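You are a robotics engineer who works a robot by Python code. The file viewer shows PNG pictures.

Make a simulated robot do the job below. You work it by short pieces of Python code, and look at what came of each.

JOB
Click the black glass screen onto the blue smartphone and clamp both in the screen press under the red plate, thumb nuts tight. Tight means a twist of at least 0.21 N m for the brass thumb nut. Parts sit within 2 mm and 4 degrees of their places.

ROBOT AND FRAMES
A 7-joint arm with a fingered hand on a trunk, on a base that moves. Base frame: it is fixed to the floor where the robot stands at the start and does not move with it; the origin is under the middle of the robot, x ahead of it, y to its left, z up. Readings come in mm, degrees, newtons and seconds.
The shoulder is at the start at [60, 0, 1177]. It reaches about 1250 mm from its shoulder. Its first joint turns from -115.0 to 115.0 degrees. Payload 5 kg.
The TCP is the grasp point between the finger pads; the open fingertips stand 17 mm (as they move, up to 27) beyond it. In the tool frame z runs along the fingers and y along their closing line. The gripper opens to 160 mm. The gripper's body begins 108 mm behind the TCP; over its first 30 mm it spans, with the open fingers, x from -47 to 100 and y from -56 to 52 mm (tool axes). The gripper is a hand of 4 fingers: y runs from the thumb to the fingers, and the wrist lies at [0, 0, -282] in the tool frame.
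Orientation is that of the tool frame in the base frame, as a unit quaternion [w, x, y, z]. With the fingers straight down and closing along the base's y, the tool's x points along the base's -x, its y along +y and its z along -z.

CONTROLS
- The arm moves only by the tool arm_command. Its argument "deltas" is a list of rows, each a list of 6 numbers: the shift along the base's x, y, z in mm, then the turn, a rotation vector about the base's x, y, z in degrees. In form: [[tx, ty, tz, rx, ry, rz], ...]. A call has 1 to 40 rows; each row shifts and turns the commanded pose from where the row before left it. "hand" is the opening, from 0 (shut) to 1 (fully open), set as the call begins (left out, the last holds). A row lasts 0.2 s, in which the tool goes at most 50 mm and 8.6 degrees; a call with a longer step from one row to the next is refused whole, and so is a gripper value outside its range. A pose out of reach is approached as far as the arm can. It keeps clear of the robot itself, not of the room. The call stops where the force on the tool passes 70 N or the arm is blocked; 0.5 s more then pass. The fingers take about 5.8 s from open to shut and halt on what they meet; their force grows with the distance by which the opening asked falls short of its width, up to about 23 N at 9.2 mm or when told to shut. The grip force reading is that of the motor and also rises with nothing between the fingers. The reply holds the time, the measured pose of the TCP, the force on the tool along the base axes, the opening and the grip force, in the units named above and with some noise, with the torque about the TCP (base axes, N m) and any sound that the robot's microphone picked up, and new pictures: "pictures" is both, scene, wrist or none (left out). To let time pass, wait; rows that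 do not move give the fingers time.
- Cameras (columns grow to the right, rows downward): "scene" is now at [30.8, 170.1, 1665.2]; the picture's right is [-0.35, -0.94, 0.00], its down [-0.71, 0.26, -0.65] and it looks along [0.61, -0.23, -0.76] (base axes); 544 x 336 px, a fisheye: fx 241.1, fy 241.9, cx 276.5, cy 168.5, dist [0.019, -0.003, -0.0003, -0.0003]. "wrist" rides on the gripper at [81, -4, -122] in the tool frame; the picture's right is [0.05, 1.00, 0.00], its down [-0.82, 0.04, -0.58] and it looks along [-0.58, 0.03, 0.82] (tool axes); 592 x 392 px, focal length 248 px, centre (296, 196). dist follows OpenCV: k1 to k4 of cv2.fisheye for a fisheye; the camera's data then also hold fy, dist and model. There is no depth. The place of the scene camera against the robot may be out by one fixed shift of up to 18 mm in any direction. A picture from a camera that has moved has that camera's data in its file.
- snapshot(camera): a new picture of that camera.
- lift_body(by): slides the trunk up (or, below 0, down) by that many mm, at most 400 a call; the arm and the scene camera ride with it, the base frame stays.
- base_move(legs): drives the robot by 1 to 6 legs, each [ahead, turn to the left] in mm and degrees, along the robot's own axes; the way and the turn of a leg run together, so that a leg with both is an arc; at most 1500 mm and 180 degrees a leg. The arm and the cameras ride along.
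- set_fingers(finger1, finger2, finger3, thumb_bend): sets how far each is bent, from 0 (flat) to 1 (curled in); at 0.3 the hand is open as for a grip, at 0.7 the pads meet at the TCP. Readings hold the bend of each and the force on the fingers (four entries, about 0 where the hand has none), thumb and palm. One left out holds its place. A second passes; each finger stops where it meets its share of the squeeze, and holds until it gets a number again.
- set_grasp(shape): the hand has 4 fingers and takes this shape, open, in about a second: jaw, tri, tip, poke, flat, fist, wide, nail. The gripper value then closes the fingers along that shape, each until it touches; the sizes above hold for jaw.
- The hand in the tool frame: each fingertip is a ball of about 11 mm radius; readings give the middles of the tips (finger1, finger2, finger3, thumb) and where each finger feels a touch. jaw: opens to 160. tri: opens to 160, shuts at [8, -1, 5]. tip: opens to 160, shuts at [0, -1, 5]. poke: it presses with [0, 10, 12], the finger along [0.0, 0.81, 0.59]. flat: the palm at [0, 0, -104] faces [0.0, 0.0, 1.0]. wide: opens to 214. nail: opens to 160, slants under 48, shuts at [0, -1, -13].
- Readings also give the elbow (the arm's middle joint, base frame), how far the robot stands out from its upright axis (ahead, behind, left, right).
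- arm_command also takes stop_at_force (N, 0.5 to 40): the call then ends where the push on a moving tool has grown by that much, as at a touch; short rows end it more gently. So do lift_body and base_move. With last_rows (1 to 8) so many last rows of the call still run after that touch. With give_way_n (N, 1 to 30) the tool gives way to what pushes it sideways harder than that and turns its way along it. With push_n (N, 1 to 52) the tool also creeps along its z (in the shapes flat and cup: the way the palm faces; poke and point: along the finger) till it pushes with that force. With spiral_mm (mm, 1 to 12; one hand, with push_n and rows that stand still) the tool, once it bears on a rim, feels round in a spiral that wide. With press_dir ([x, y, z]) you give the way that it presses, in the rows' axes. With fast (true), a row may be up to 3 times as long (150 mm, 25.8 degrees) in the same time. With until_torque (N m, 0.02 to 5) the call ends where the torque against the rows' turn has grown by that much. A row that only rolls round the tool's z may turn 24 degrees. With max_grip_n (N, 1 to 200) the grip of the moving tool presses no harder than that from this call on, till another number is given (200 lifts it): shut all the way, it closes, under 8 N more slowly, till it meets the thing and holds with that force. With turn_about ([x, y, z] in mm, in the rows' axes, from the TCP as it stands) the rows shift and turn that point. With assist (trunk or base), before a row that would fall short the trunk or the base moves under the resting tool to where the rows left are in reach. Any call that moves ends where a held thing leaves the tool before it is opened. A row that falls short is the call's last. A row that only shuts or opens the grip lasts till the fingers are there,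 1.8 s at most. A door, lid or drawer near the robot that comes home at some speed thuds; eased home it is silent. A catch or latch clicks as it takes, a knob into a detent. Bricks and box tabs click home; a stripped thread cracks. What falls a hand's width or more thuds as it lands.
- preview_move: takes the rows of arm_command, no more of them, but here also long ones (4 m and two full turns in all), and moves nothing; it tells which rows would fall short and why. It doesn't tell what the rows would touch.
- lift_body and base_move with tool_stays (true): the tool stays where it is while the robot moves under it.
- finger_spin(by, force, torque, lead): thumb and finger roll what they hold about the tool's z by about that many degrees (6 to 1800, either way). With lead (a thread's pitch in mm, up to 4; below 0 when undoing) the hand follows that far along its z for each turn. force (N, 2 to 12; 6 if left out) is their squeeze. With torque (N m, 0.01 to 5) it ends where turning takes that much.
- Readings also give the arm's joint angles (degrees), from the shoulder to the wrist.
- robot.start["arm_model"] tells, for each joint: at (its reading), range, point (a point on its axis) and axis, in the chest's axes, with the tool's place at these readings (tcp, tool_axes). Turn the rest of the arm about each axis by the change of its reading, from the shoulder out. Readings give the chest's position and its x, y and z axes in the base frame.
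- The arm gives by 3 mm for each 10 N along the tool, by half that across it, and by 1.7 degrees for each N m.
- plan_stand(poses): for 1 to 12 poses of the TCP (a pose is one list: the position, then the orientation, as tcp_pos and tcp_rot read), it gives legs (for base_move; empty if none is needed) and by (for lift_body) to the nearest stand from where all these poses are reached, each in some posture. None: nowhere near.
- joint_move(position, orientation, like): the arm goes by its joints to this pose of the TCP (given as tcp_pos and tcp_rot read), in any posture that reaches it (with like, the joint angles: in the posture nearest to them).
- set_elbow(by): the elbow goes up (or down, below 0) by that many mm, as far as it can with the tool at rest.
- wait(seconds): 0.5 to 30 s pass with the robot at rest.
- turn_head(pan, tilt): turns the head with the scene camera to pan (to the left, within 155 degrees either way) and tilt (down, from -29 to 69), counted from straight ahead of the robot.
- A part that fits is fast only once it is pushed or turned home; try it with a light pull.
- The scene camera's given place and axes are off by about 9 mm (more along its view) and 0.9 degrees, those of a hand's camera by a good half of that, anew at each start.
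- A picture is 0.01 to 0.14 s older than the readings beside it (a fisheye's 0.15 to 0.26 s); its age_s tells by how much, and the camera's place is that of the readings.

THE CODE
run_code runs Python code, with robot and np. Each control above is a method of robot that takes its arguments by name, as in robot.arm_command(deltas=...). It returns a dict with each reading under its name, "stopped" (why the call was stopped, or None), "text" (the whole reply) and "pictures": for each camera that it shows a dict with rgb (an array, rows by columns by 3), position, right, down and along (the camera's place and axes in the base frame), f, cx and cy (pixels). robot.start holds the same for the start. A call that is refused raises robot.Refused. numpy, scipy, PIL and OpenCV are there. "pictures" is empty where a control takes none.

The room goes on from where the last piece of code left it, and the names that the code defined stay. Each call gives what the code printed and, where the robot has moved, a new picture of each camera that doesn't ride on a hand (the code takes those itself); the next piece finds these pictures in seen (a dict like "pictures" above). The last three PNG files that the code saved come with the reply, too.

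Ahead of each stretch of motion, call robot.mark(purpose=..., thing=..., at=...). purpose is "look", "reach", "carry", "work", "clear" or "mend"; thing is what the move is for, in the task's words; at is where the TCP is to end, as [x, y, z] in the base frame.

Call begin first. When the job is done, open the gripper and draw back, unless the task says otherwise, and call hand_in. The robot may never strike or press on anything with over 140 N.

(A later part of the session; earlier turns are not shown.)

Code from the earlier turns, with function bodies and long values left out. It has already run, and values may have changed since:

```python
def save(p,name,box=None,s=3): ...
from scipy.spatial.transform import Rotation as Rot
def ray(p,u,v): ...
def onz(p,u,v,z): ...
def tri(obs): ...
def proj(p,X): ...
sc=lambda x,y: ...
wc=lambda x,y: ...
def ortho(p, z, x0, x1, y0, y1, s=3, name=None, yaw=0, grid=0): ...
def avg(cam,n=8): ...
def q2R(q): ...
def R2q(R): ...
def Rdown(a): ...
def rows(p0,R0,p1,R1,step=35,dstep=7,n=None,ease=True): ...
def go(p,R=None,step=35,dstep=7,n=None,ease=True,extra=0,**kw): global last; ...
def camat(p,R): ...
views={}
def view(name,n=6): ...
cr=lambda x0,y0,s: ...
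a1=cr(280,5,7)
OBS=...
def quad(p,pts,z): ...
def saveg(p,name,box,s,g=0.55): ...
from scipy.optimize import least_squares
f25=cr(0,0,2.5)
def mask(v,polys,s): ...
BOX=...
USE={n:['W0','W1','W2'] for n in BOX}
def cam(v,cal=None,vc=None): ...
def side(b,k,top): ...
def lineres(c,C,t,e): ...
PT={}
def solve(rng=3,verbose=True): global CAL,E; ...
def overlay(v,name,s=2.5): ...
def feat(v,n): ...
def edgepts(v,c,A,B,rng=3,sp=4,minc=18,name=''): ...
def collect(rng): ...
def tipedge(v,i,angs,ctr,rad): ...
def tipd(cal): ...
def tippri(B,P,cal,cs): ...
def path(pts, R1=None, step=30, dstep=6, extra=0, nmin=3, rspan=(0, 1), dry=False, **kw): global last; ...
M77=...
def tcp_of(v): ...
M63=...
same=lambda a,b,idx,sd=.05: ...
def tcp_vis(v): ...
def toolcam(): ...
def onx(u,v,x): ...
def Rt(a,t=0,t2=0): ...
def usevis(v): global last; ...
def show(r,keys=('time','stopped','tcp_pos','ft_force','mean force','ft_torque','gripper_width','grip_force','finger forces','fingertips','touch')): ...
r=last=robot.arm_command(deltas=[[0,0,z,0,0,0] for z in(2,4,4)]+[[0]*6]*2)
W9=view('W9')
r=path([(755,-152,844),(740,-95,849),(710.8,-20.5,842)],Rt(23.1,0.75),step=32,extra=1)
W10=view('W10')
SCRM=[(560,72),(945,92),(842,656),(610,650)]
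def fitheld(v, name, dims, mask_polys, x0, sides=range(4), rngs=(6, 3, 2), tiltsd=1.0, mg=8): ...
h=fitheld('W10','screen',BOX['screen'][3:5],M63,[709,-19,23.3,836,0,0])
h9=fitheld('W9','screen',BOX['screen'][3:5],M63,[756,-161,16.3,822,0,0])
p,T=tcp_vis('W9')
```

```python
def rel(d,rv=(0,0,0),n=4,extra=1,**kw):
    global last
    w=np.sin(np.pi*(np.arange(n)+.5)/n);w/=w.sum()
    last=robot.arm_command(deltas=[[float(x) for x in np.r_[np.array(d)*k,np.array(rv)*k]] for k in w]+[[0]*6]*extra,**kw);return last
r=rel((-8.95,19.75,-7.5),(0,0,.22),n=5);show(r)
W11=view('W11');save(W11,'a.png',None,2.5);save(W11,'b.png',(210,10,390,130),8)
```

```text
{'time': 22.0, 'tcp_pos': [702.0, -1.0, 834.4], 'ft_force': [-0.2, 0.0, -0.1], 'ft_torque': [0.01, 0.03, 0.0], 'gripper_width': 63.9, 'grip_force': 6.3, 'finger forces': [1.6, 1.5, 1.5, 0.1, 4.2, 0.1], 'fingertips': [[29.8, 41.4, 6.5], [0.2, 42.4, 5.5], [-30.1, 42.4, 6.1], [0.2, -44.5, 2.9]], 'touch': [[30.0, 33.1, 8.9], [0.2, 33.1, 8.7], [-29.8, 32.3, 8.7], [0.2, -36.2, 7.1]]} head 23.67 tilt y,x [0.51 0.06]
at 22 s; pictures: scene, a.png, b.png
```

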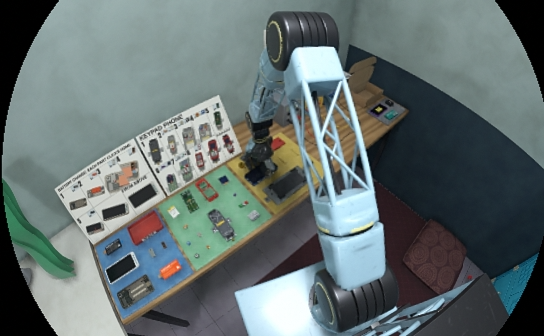

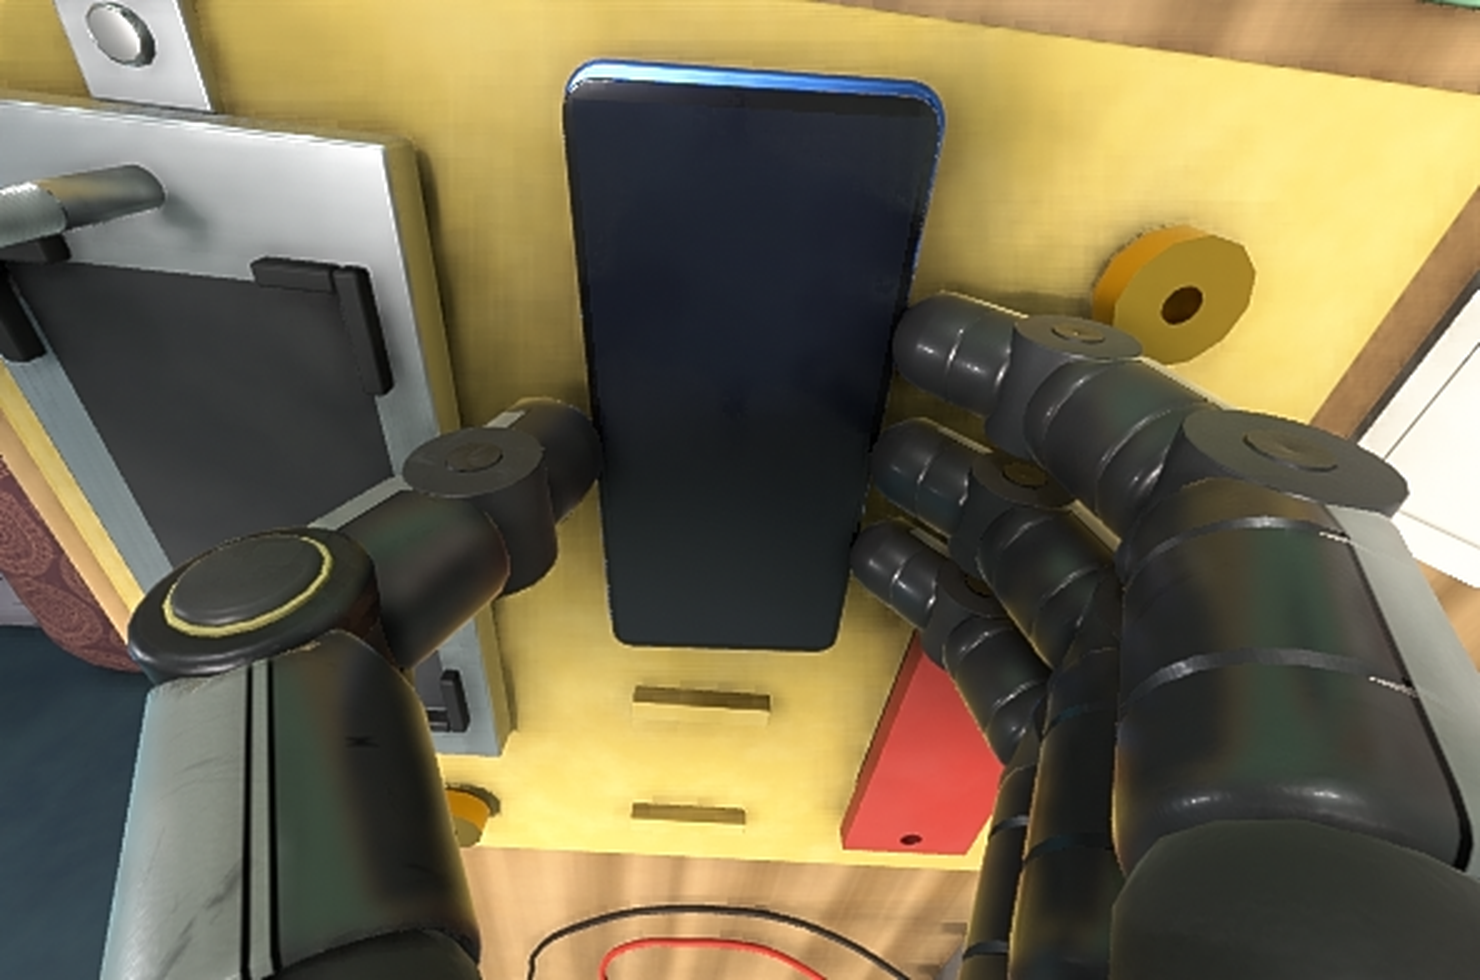

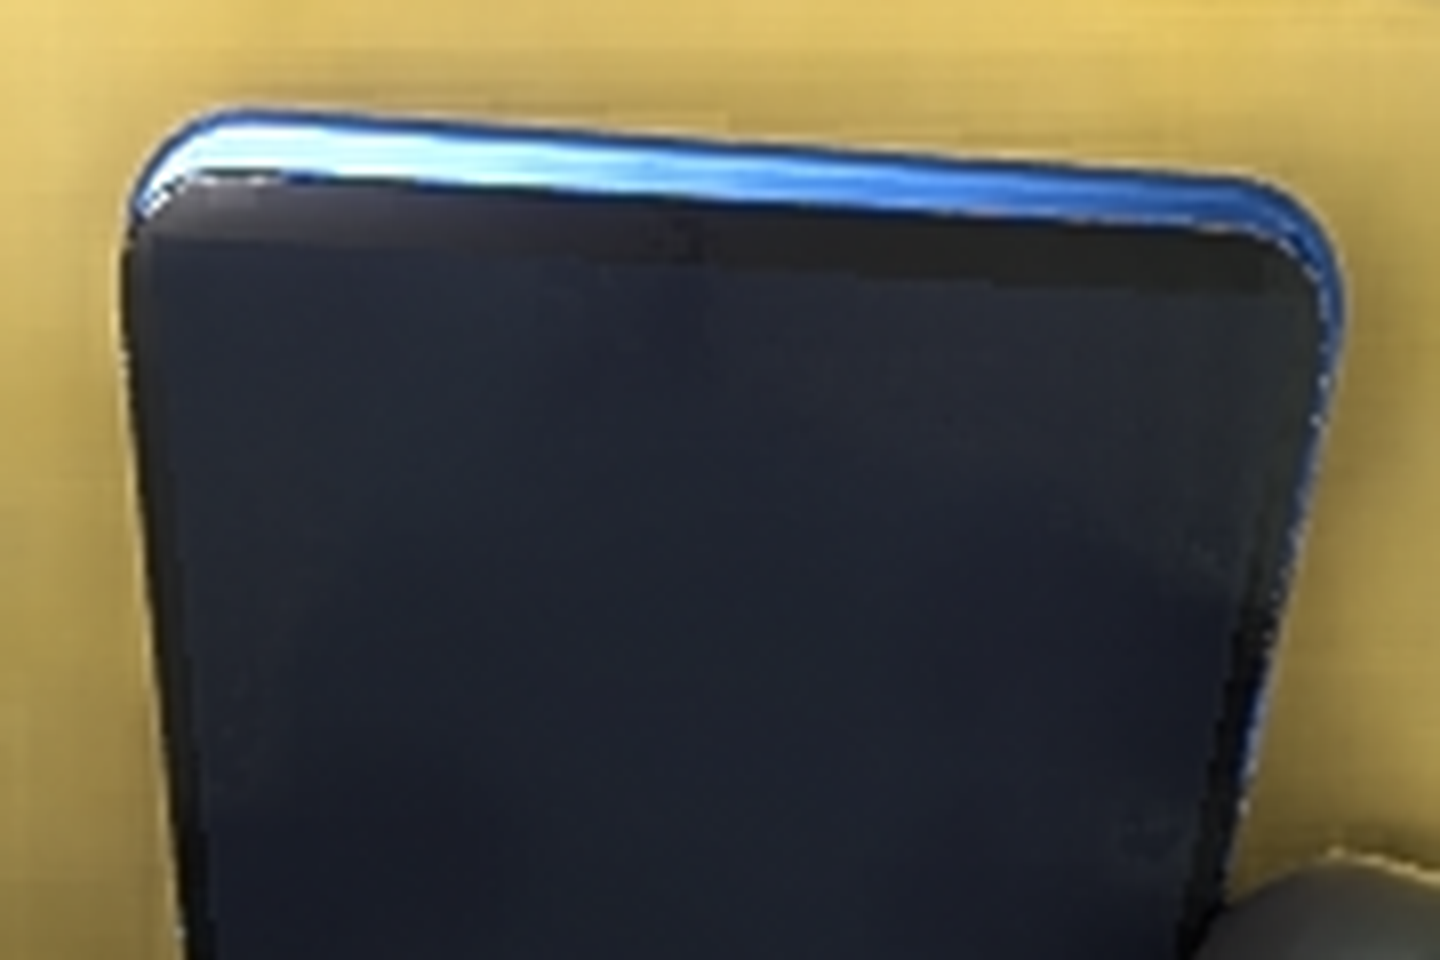

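```python
mask('W11',M63+[[(555,90),(925,105),(900,230),(930,240),(842,656),(610,650)],[(0,180),(160,160),(170,210),(0,255)],[(420,780),(500,780),(490,850),(420,850)],[(70,85),(220,95),(220,130),(70,120)]],2.5)
for n in('mat','red','press','pad','phone'): USE[n]=USE[n]+['W11']
OBS['pFR']['W11']=f25(501,756);OBS['pFL']['W11']=f25(384,147);OBS['holeR']['W11']=f25(910,839);OBS['nutB']['W11']=f25(1182,305)
solve(4,False);solve(2.5);overlay('W11','c.png')
p,T=tcp_vis('W11');cs_=p+T@np.array([.68,-1.33,9.4]);hd=np.degrees(np.arctan2(T[1,1],T[0,1]))-.18
print(p,cs_,hd,'offset tool',T.T@(np.r_[BOX['phone'][:2],cs_[2]]-cs_))
```

```text
cost 173.42096010916592 CAL [-3.29  1.06  2.4   0.46 -0.33 -0.08 -0.22] [0.35 0.4  0.58 0.05 0.06 0.08 0.19]
W0 [ 0.34  0.06  0.11  0.   -0.09  0.05]
W1 [-0.18  0.27  0.62 -0.01 -0.02 -0.01]
W10 [ 0.11  0.59 -0.05  0.1   0.04  0.01]
W11 [ 0.28 -0.51 -0.32 -0.01 -0.    0.1 ]
W2 [-0.05  0.18 -0.48  0.05  0.03 -0.05]
W3 [-1.06  0.02 -0.91 -0.06  0.06 -0.04]
W4 [-0.04 -0.65  0.95  0.06 -0.03  0.02]
W5 [-0.01 -0.04  0.04 -0.01  0.02 -0.01]
W6 [ 0.59  0.08  0.05 -0.08 -0.03 -0.08]
mat [710.73 -86.44  20.29 359.13 342.87 803.67 803.67] [0.42 0.3  0.1  0.58 0.45 1.17 0.6 ]
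red [831.02 -67.13  20.39  58.02 207.95 807.14 817.67] [0.47 0.33 0.11 0.49 0.43 1.03 0.63]
screen [ 759.12 -159.42   16.26   68.38  146.49  813.3   813.86] [0.35 0.29 0.11 0.19 0.37 0.69 0.65]
phone [699.96   0.07  23.29  71.32 149.26 815.01 821.71] [0.47 0.33 0.11 0.34 0.31 1.38 0.89]
orange [700.2   -0.03  23.25  40.1   68.03 819.09 819.09] [0.49 0.33 0.25 0.18 0.19 1.33 0.89]
press [600.37 -90.25  20.45  98.28 208.23 809.   818.08] [ 0.45  0.37  0.11  0.26  0.29 30.    0.6 ]
pad [600.26 -90.26  20.33  71.77 149.57 818.17 818.17] [0.44 0.36 0.1  0.13 0.19 1.16 0.59]
screen_5 [ 758.99 -159.53   16.43   68.38  146.49  813.3   813.86] [0.36 0.33 0.13 0.19 0.37 0.69 0.65]
screen_6 [ 756.34 -160.41   16.51   68.38  146.49  813.3   813.86] [0.36 0.32 0.15 0.19 0.37 0.69 0.65]
nutA [ 676.45 -234.76  818.79] [0.48 0.59 0.77]
holeR [ 862.69 -153.34  817.58] [0.69 0.61 0.75]
pNR [ 589.55 -205.08  817.52] [0.55 0.49 0.69]
pFR [ 682.49 -170.94  817.5 ] [0.4  0.38 0.68]
pFL [610.31  24.81 817.75] [0.58 0.45 0.88]
matFR [ 937.61 -184.71  804.64] [1.38 0.75 1.3 ]
studRt [ 631.14 -176.36  855.75] [0.5  0.44 0.66]
studRb [ 631.97 -176.56  818.13] [0.49 0.5  0.83]
redFR [ 893.94 -154.79  817.15] [1.18 0.67 1.2 ]
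s1 [700.71 -67.03 819.33] [0.54 0.54 2.04]
s2 [748.87 -46.68 817.82] [0.96 0.46 2.59]
s3 [684.2  -28.59 819.13] [0.5  0.38 1.64]
s4 [731.97  -7.99 819.01] [0.69 0.4  1.96]
o1 [695.24 -39.24 818.83] [0.52 0.4  1.81]
holeL [798.24  19.21 818.82] [1.34 0.58 2.34]
nutB [775.46  72.45 818.63] [1.47 0.43 1.95]
s5 [699.71  67.25 818.52] [0.74 0.54 2.72]
[701.58  -1.11 835.67] [700.18  -0.96 826.25] 23.659018976945262 offset tool [1.03 0.21 0.01]
at 22 s; pictures: c.png
```

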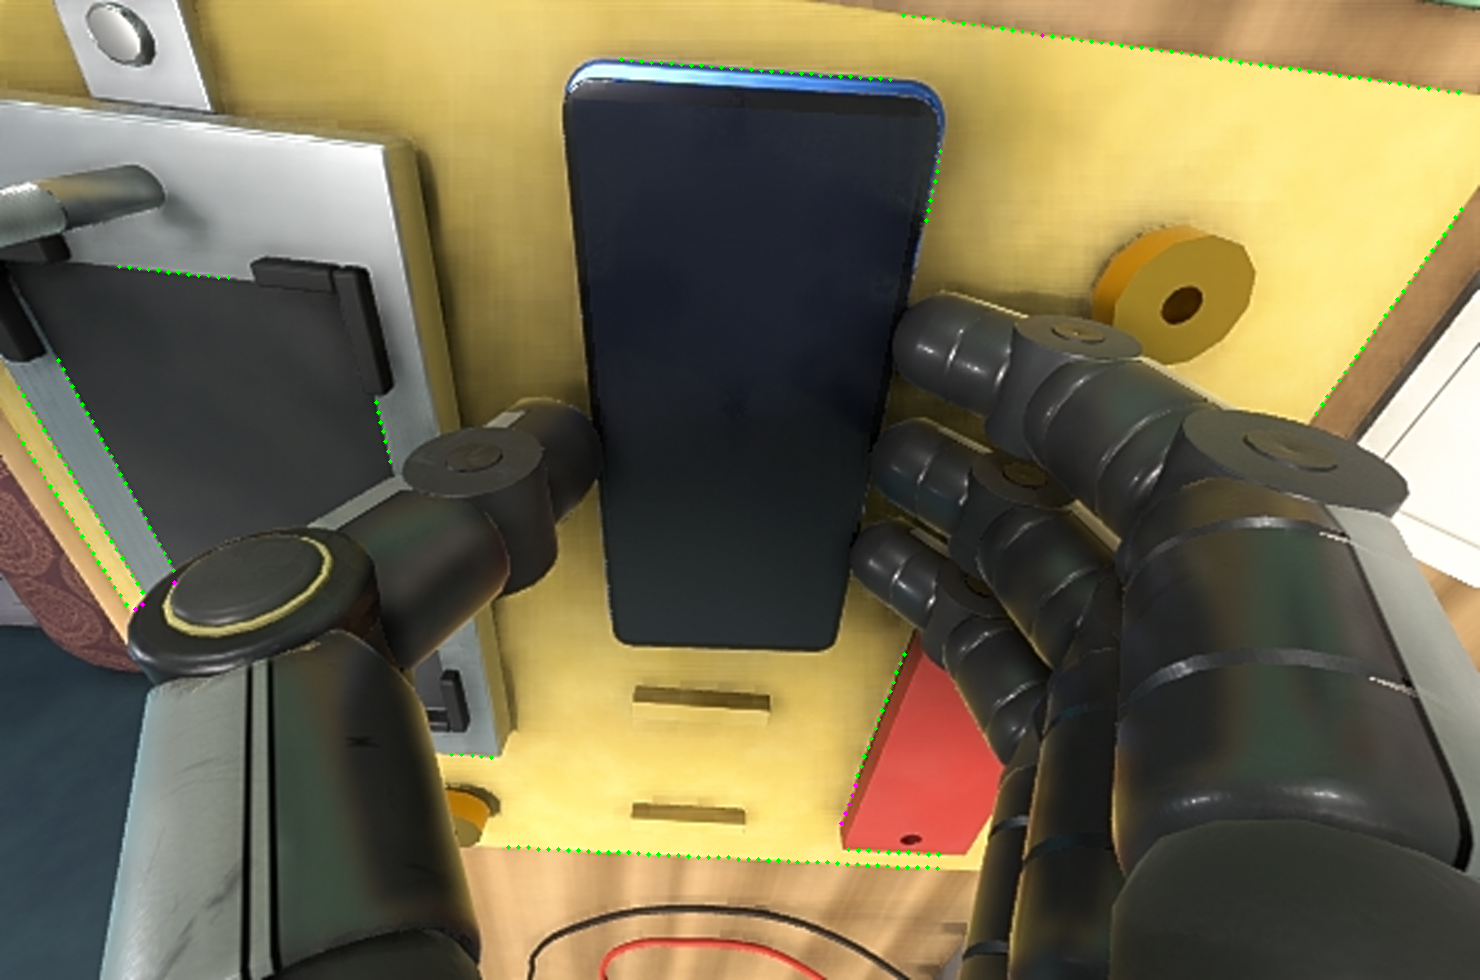

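```python
r=rel((-.24,1.3,-1.6),(0,0,-.35),n=2,extra=2);show(r)
W12=view('W12');save(W12,'a.png',(200,10,400,280),5);save(W12,'b.png',(210,10,390,130),8)
```

```text
{'time': 22.9, 'tcp_pos': [701.9, 1.3, 834.2], 'ft_force': [-0.8, -0.4, -0.4], 'mean force': [0.22, 0.39, -0.08], 'ft_torque': [0.02, 0.0, 0.02], 'gripper_width': 63.9, 'grip_force': 6.0, 'finger forces': [1.6, 1.6, 1.6, 0.1, 4.4, 0.0], 'fingertips': [[29.8, 41.4, 6.5], [0.2, 42.4, 5.5], [-30.1, 42.4, 6.1], [0.2, -44.5, 2.9]], 'touch': [[29.3, 33.5, 9.5], [-0.1, 32.9, 9.2], [-29.8, 33.0, 8.4], [0.1, -35.8, 7.5]]} head 23.26 tilt y,x [0.25 0.03]
at 23 s; pictures: scene, a.png, b.png
```

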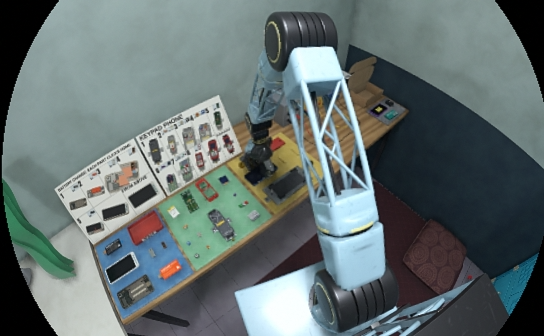

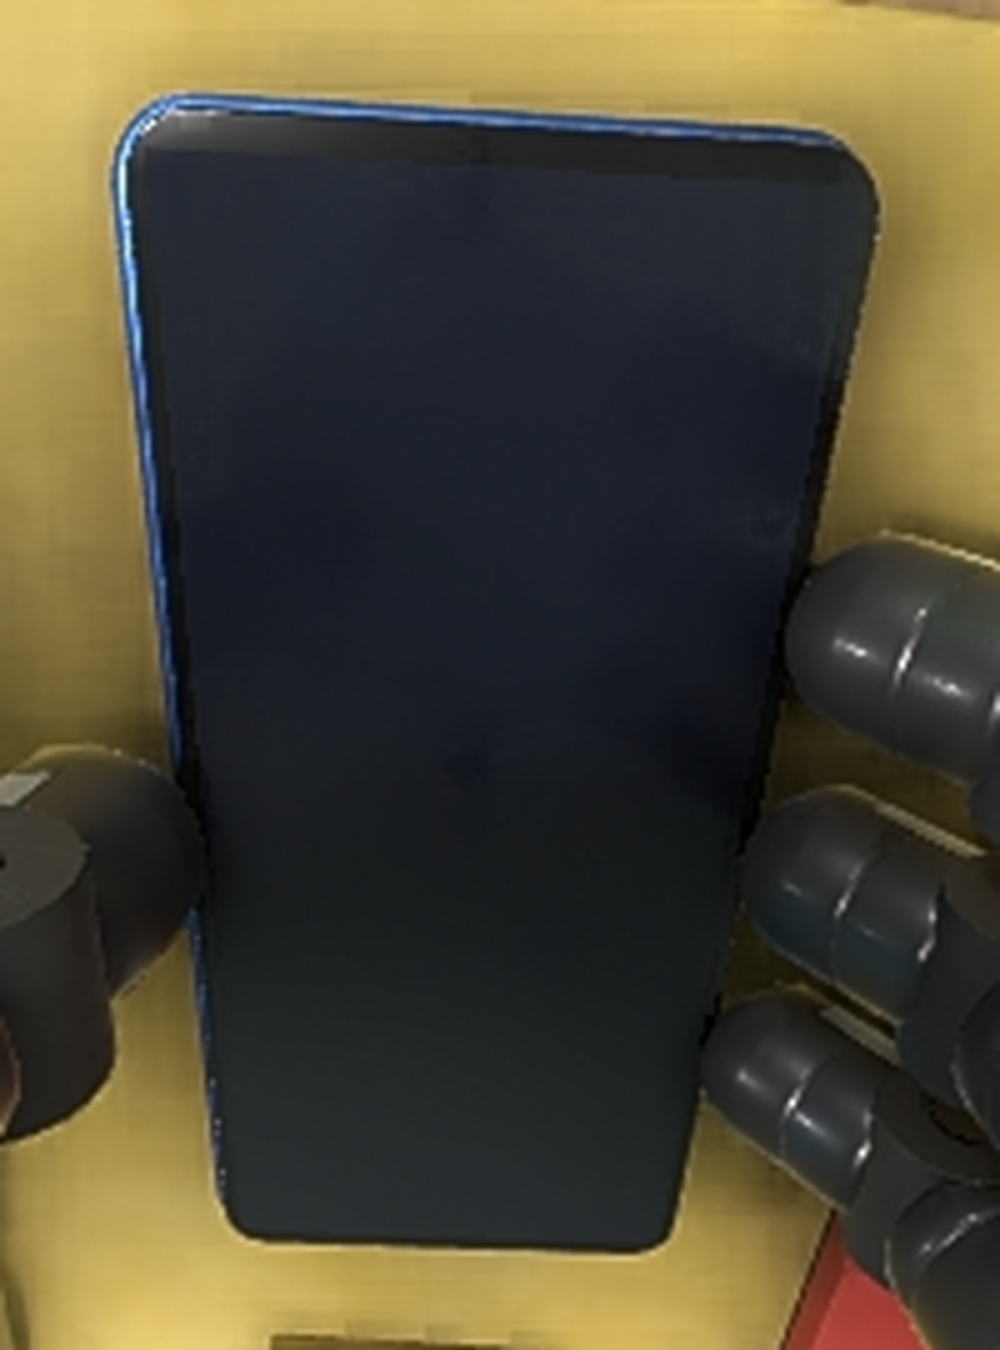

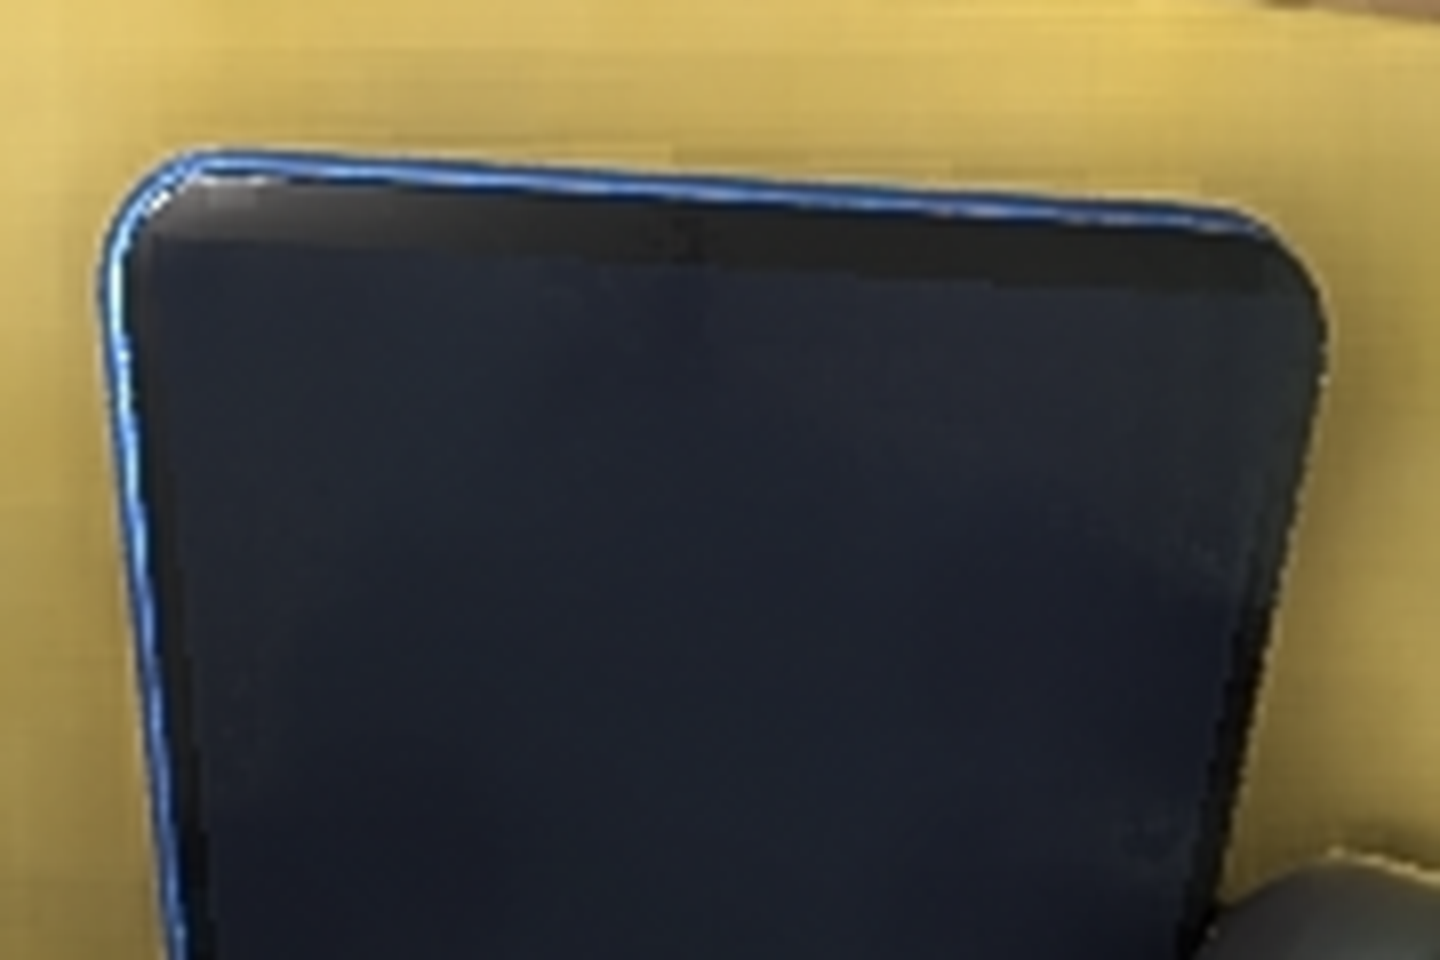

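```python
def tl(x,y,dz=0):
    M=q2R(last['tcp_rot']).as_matrix();d=M[:,0]*x+M[:,1]*y;d[2]=dz;return d
r=rel(tl(-.25,-.55,-1.5),n=2,extra=2);show(r)
W13=view('W13');save(W13,'a.png',(200,10,400,280),5);save(W13,'b.png',(210,10,390,130),8)
```

```text
{'time': 23.8, 'tcp_pos': [701.5, 0.9, 832.1], 'ft_force': [1.0, -0.5, 0.4], 'mean force': [0.6, -0.55, 0.31], 'ft_torque': [0.0, -0.04, 0.01], 'gripper_width': 63.9, 'grip_force': 5.5, 'finger forces': [1.7, 1.8, 1.7, 0.0, 4.4, 0.0], 'fingertips': [[29.8, 41.4, 6.5], [0.2, 42.4, 5.5], [-30.1, 42.4, 6.1], [0.2, -44.5, 2.9]], 'touch': [[30.3, 32.9, 9.2], [-0.2, 33.1, 8.9], [-30.0, 32.9, 10.0], [0.2, -35.7, 8.6]]} head 23.26 tilt y,x [0.35 0.09]
at 24 s; pictures: scene, a.png, b.png
```

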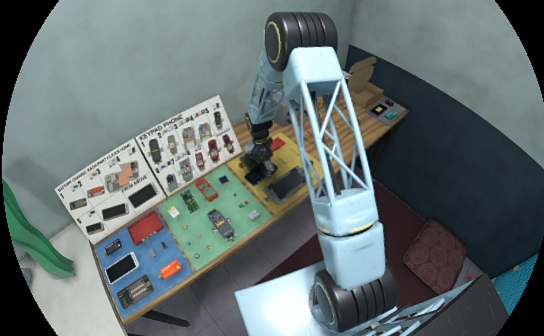

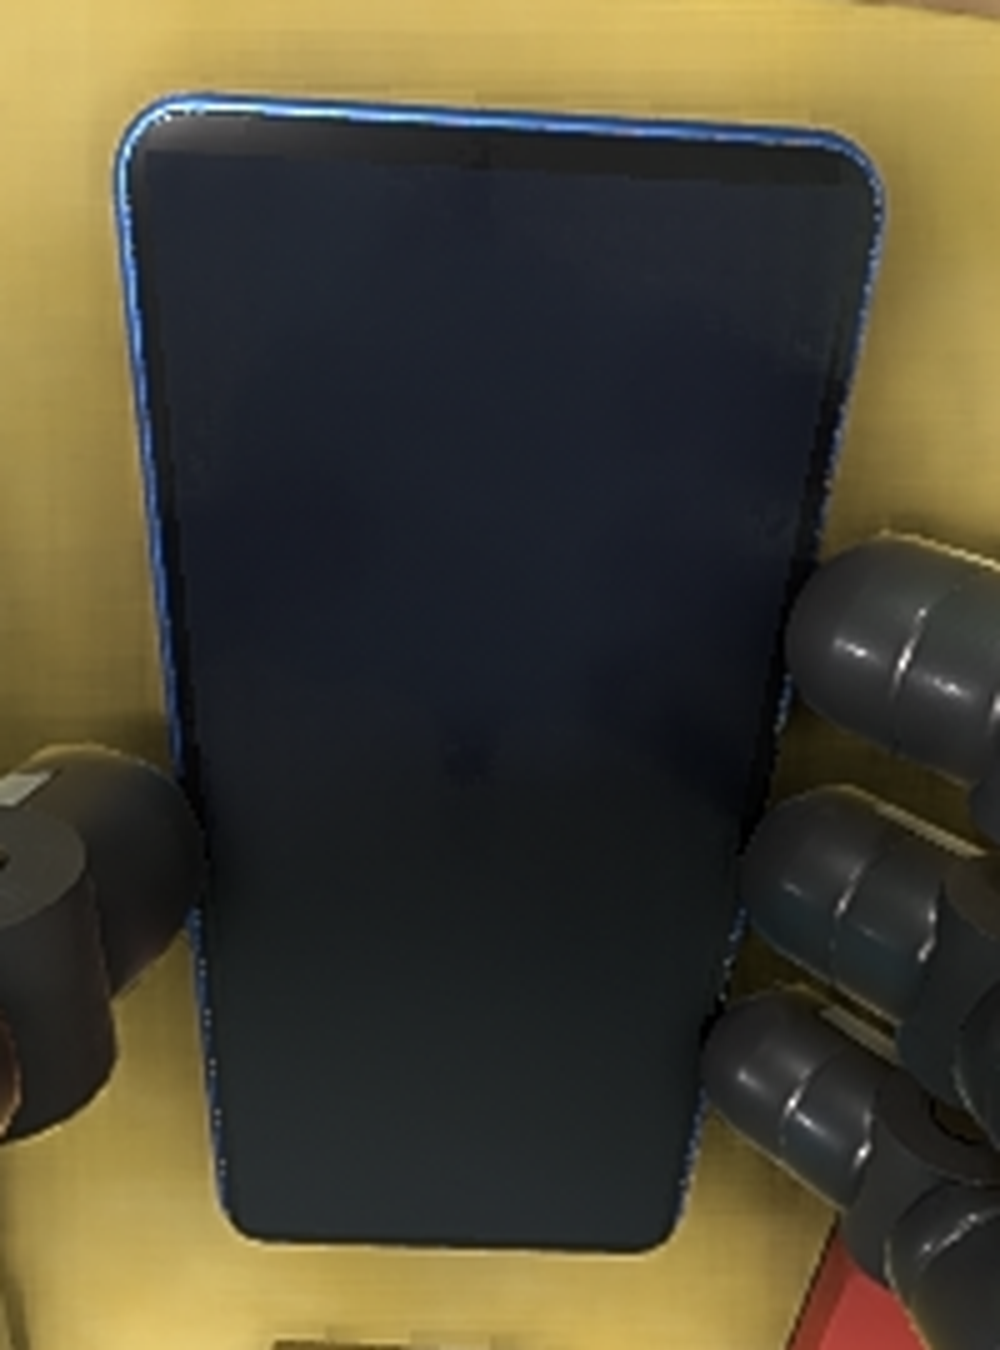

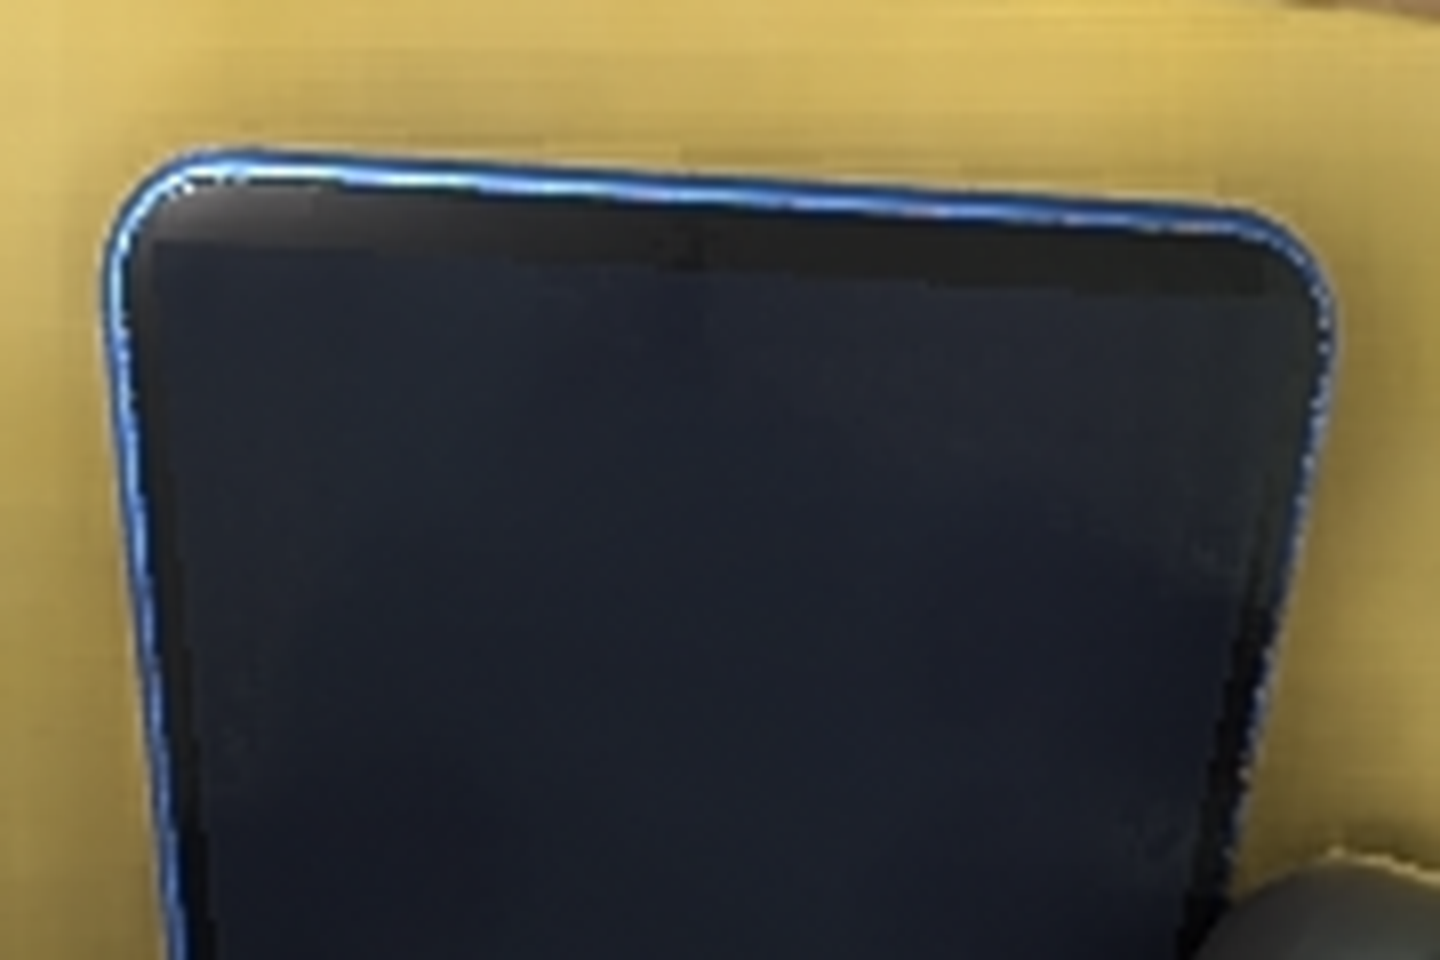

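```python
r=rel(tl(0,-.2,-.5),n=1,extra=4,push_n=3.5);show(r)
W14=view('W14');save(W14,'a.png',(200,10,400,280),5)
```

```text
{'time': 25.0, 'tcp_pos': [701.4, 1.0, 831.7], 'ft_force': [0.8, -0.3, 2.2], 'mean force': [1.1, -1.0, 2.9], 'ft_torque': [-0.03, -0.01, 0.01], 'gripper_width': 63.3, 'grip_force': 5.1, 'finger forces': [1.6, 1.9, 1.7, 0.1, 4.5, 0.0], 'fingertips': [[29.8, 41.4, 6.5], [0.2, 42.4, 5.5], [-30.1, 42.4, 6.1], [0.2, -44.5, 2.9]], 'touch': [[29.9, 33.7, 10.0], [0.0, 33.5, 9.9], [-29.4, 34.5, 10.0], [0.1, -36.1, 9.6]]} head 23.26 tilt y,x [0.35 0.09]
at 25 s; pictures: scene, a.png
```

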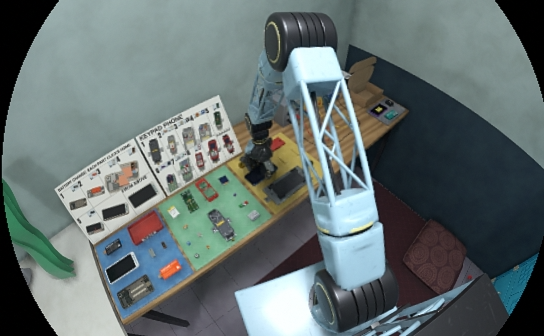

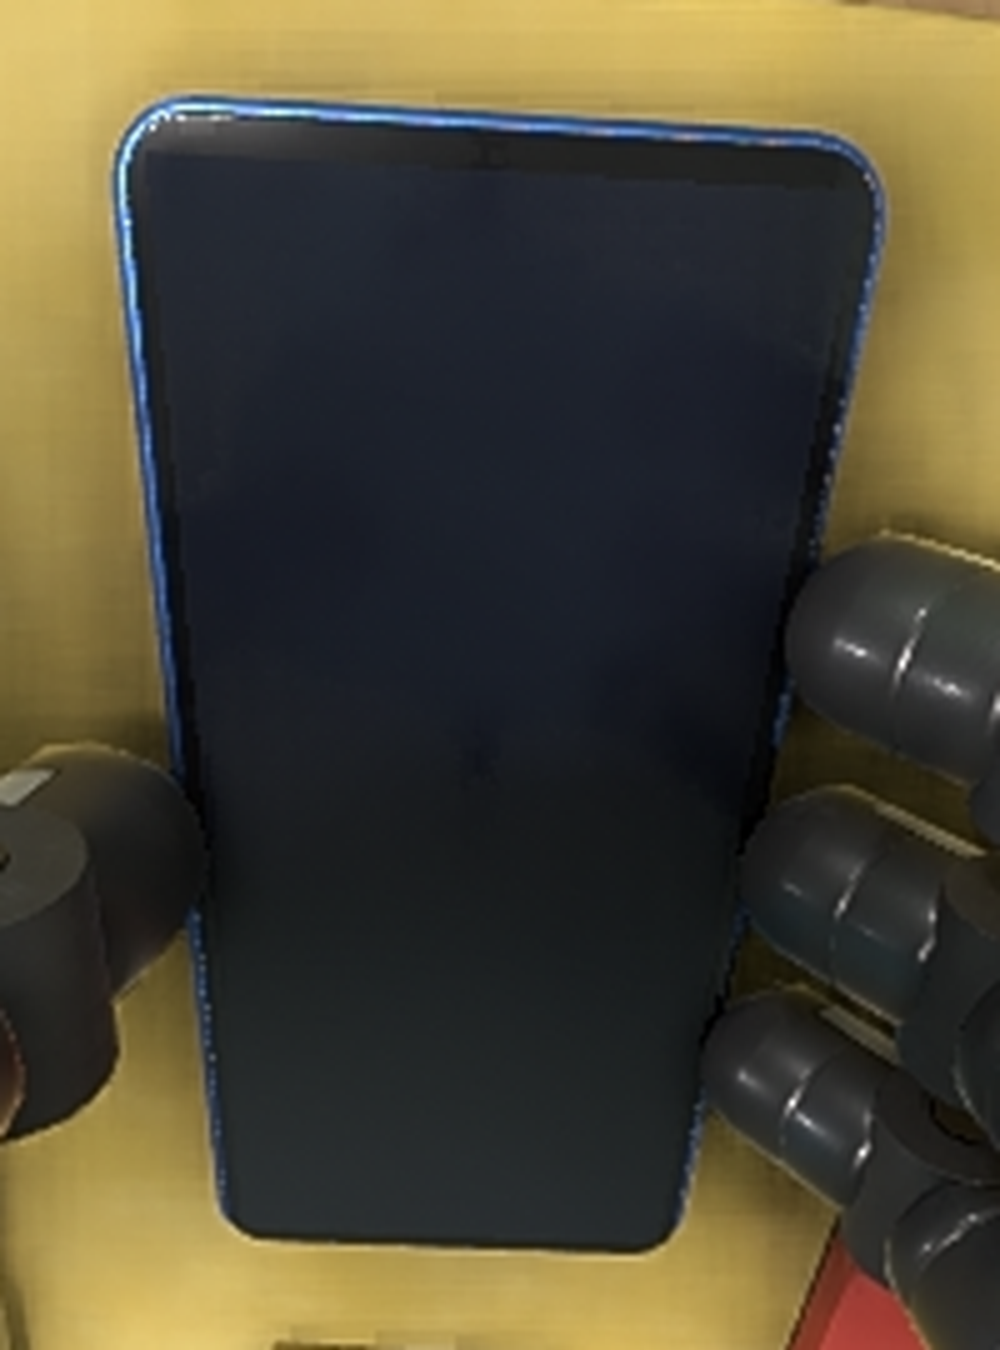

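```python
robot.mark(purpose='clear',thing='black glass screen',at=[701,0.5,846])
r=last=robot.arm_command(deltas=[[0]*6]*2+[[0,0,z,0,0,0] for z in(3,6,5,1.5)],hand=74/160);show(r)
W15=view('W15');save(W15,'a.png',(200,10,400,280),5);save(W15,'b.png',None,2.5)
```

```text
{'time': 27.4, 'tcp_pos': [701.6, 0.4, 846.2], 'ft_force': [-0.4, 0.8, -0.2], 'ft_torque': [0.02, -0.04, 0.01], 'gripper_width': 73.7, 'grip_force': 0.1, 'finger forces': [0.0, 0.0, 0.0, 0.0, 0.0, 0.0], 'fingertips': [[29.9, 48.6, 5.6], [0.0, 46.2, 5.6], [-30.2, 46.9, 5.5], [-0.4, -50.5, 4.2]]} head 23.26 tilt y,x [0.35 0.09]
at 27 s; pictures: scene, a.png, b.png
```

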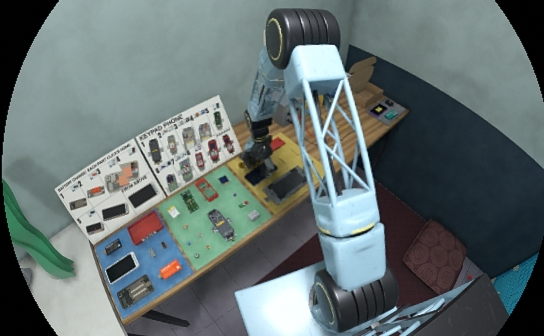

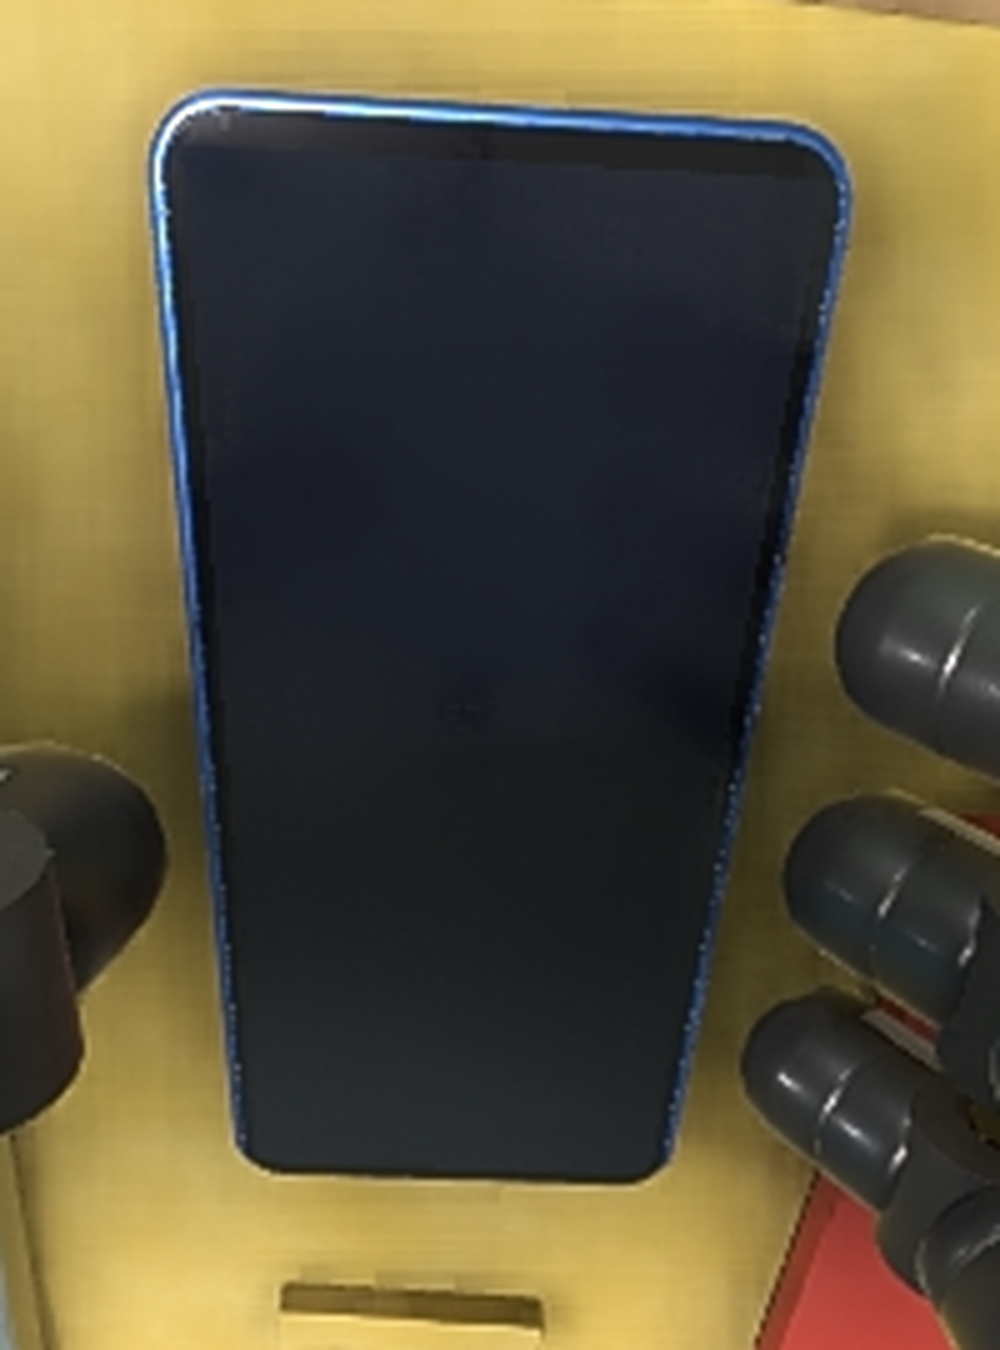

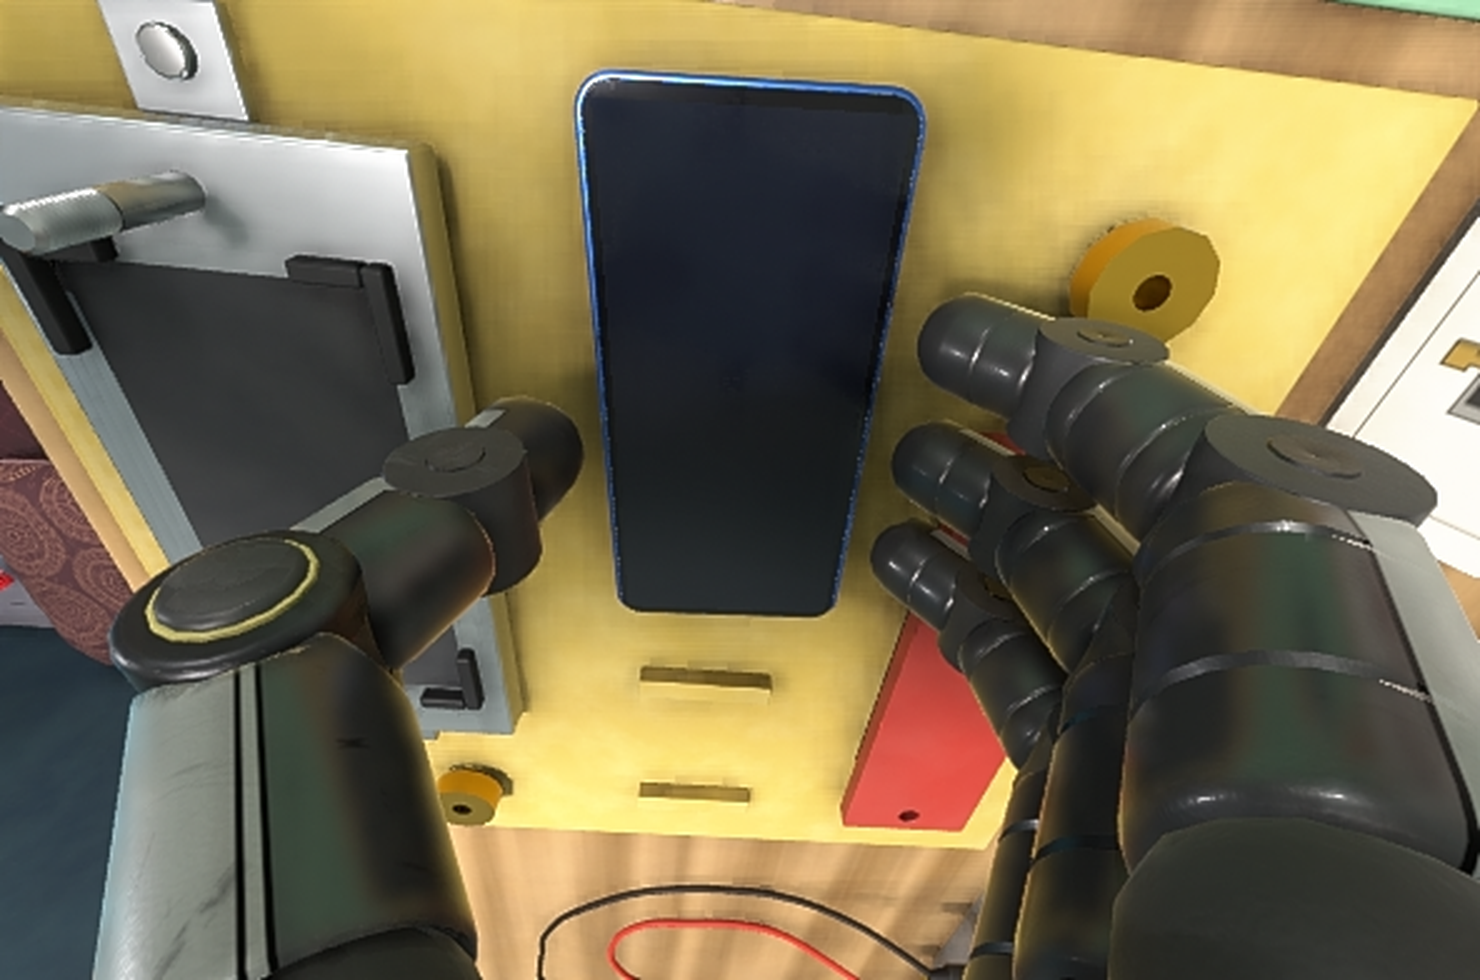

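```python
robot.mark(purpose='work',thing='black glass screen',at=[700.3,0,841])
r=rel((-1.1,-.3,-2),n=7,extra=2,hand=22/160);show(r)
r=last=robot.arm_command(deltas=[[0]*6]*7,push_n=10);show(r)
W16=view('W16');save(W16,'a.png',(200,10,400,280),5)
```

```text
{'time': 30.6, 'tcp_pos': [699.2, 0.6, 844.0], 'ft_force': [1.0, 0.3, -0.3], 'mean force': [0.35, -0.23, 0.34], 'ft_torque': [0.0, 0.01, -0.03], 'gripper_width': 21.7, 'grip_force': 0.1, 'finger forces': [0.0, 0.0, 0.0, 0.1, 0.0, 0.0], 'fingertips': [[29.7, 22.0, 6.2], [-0.1, 21.7, 6.4], [-29.3, 21.8, 6.1], [0.4, -24.5, 5.3]]} head 23.26 tilt y,x [0.25 0.03]
{'time': 32.2, 'tcp_pos': [699.7, -0.0, 840.2], 'ft_force': [-0.3, -1.6, 10.8], 'mean force': [-1.09, -0.42, 7.22], 'ft_torque': [-0.15, 0.25, 0.03], 'gripper_width': 22.5, 'grip_force': 0.0, 'finger forces': [0.0, 0.1, 0.6, 0.1, 9.7, 0.0], 'fingertips': [[29.7, 22.0, 6.2], [-0.1, 21.7, 6.4], [-29.7, 21.2, 5.8], [0.1, -22.1, 4.1]], 'touch': [None, None, [-30.9, 19.8, 19.0], [0.8, -26.1, 18.4]]} head 23.16 tilt y,x [0.1  0.06]
   >> ['heard: snap']
at 32 s; pictures: scene, a.png
```

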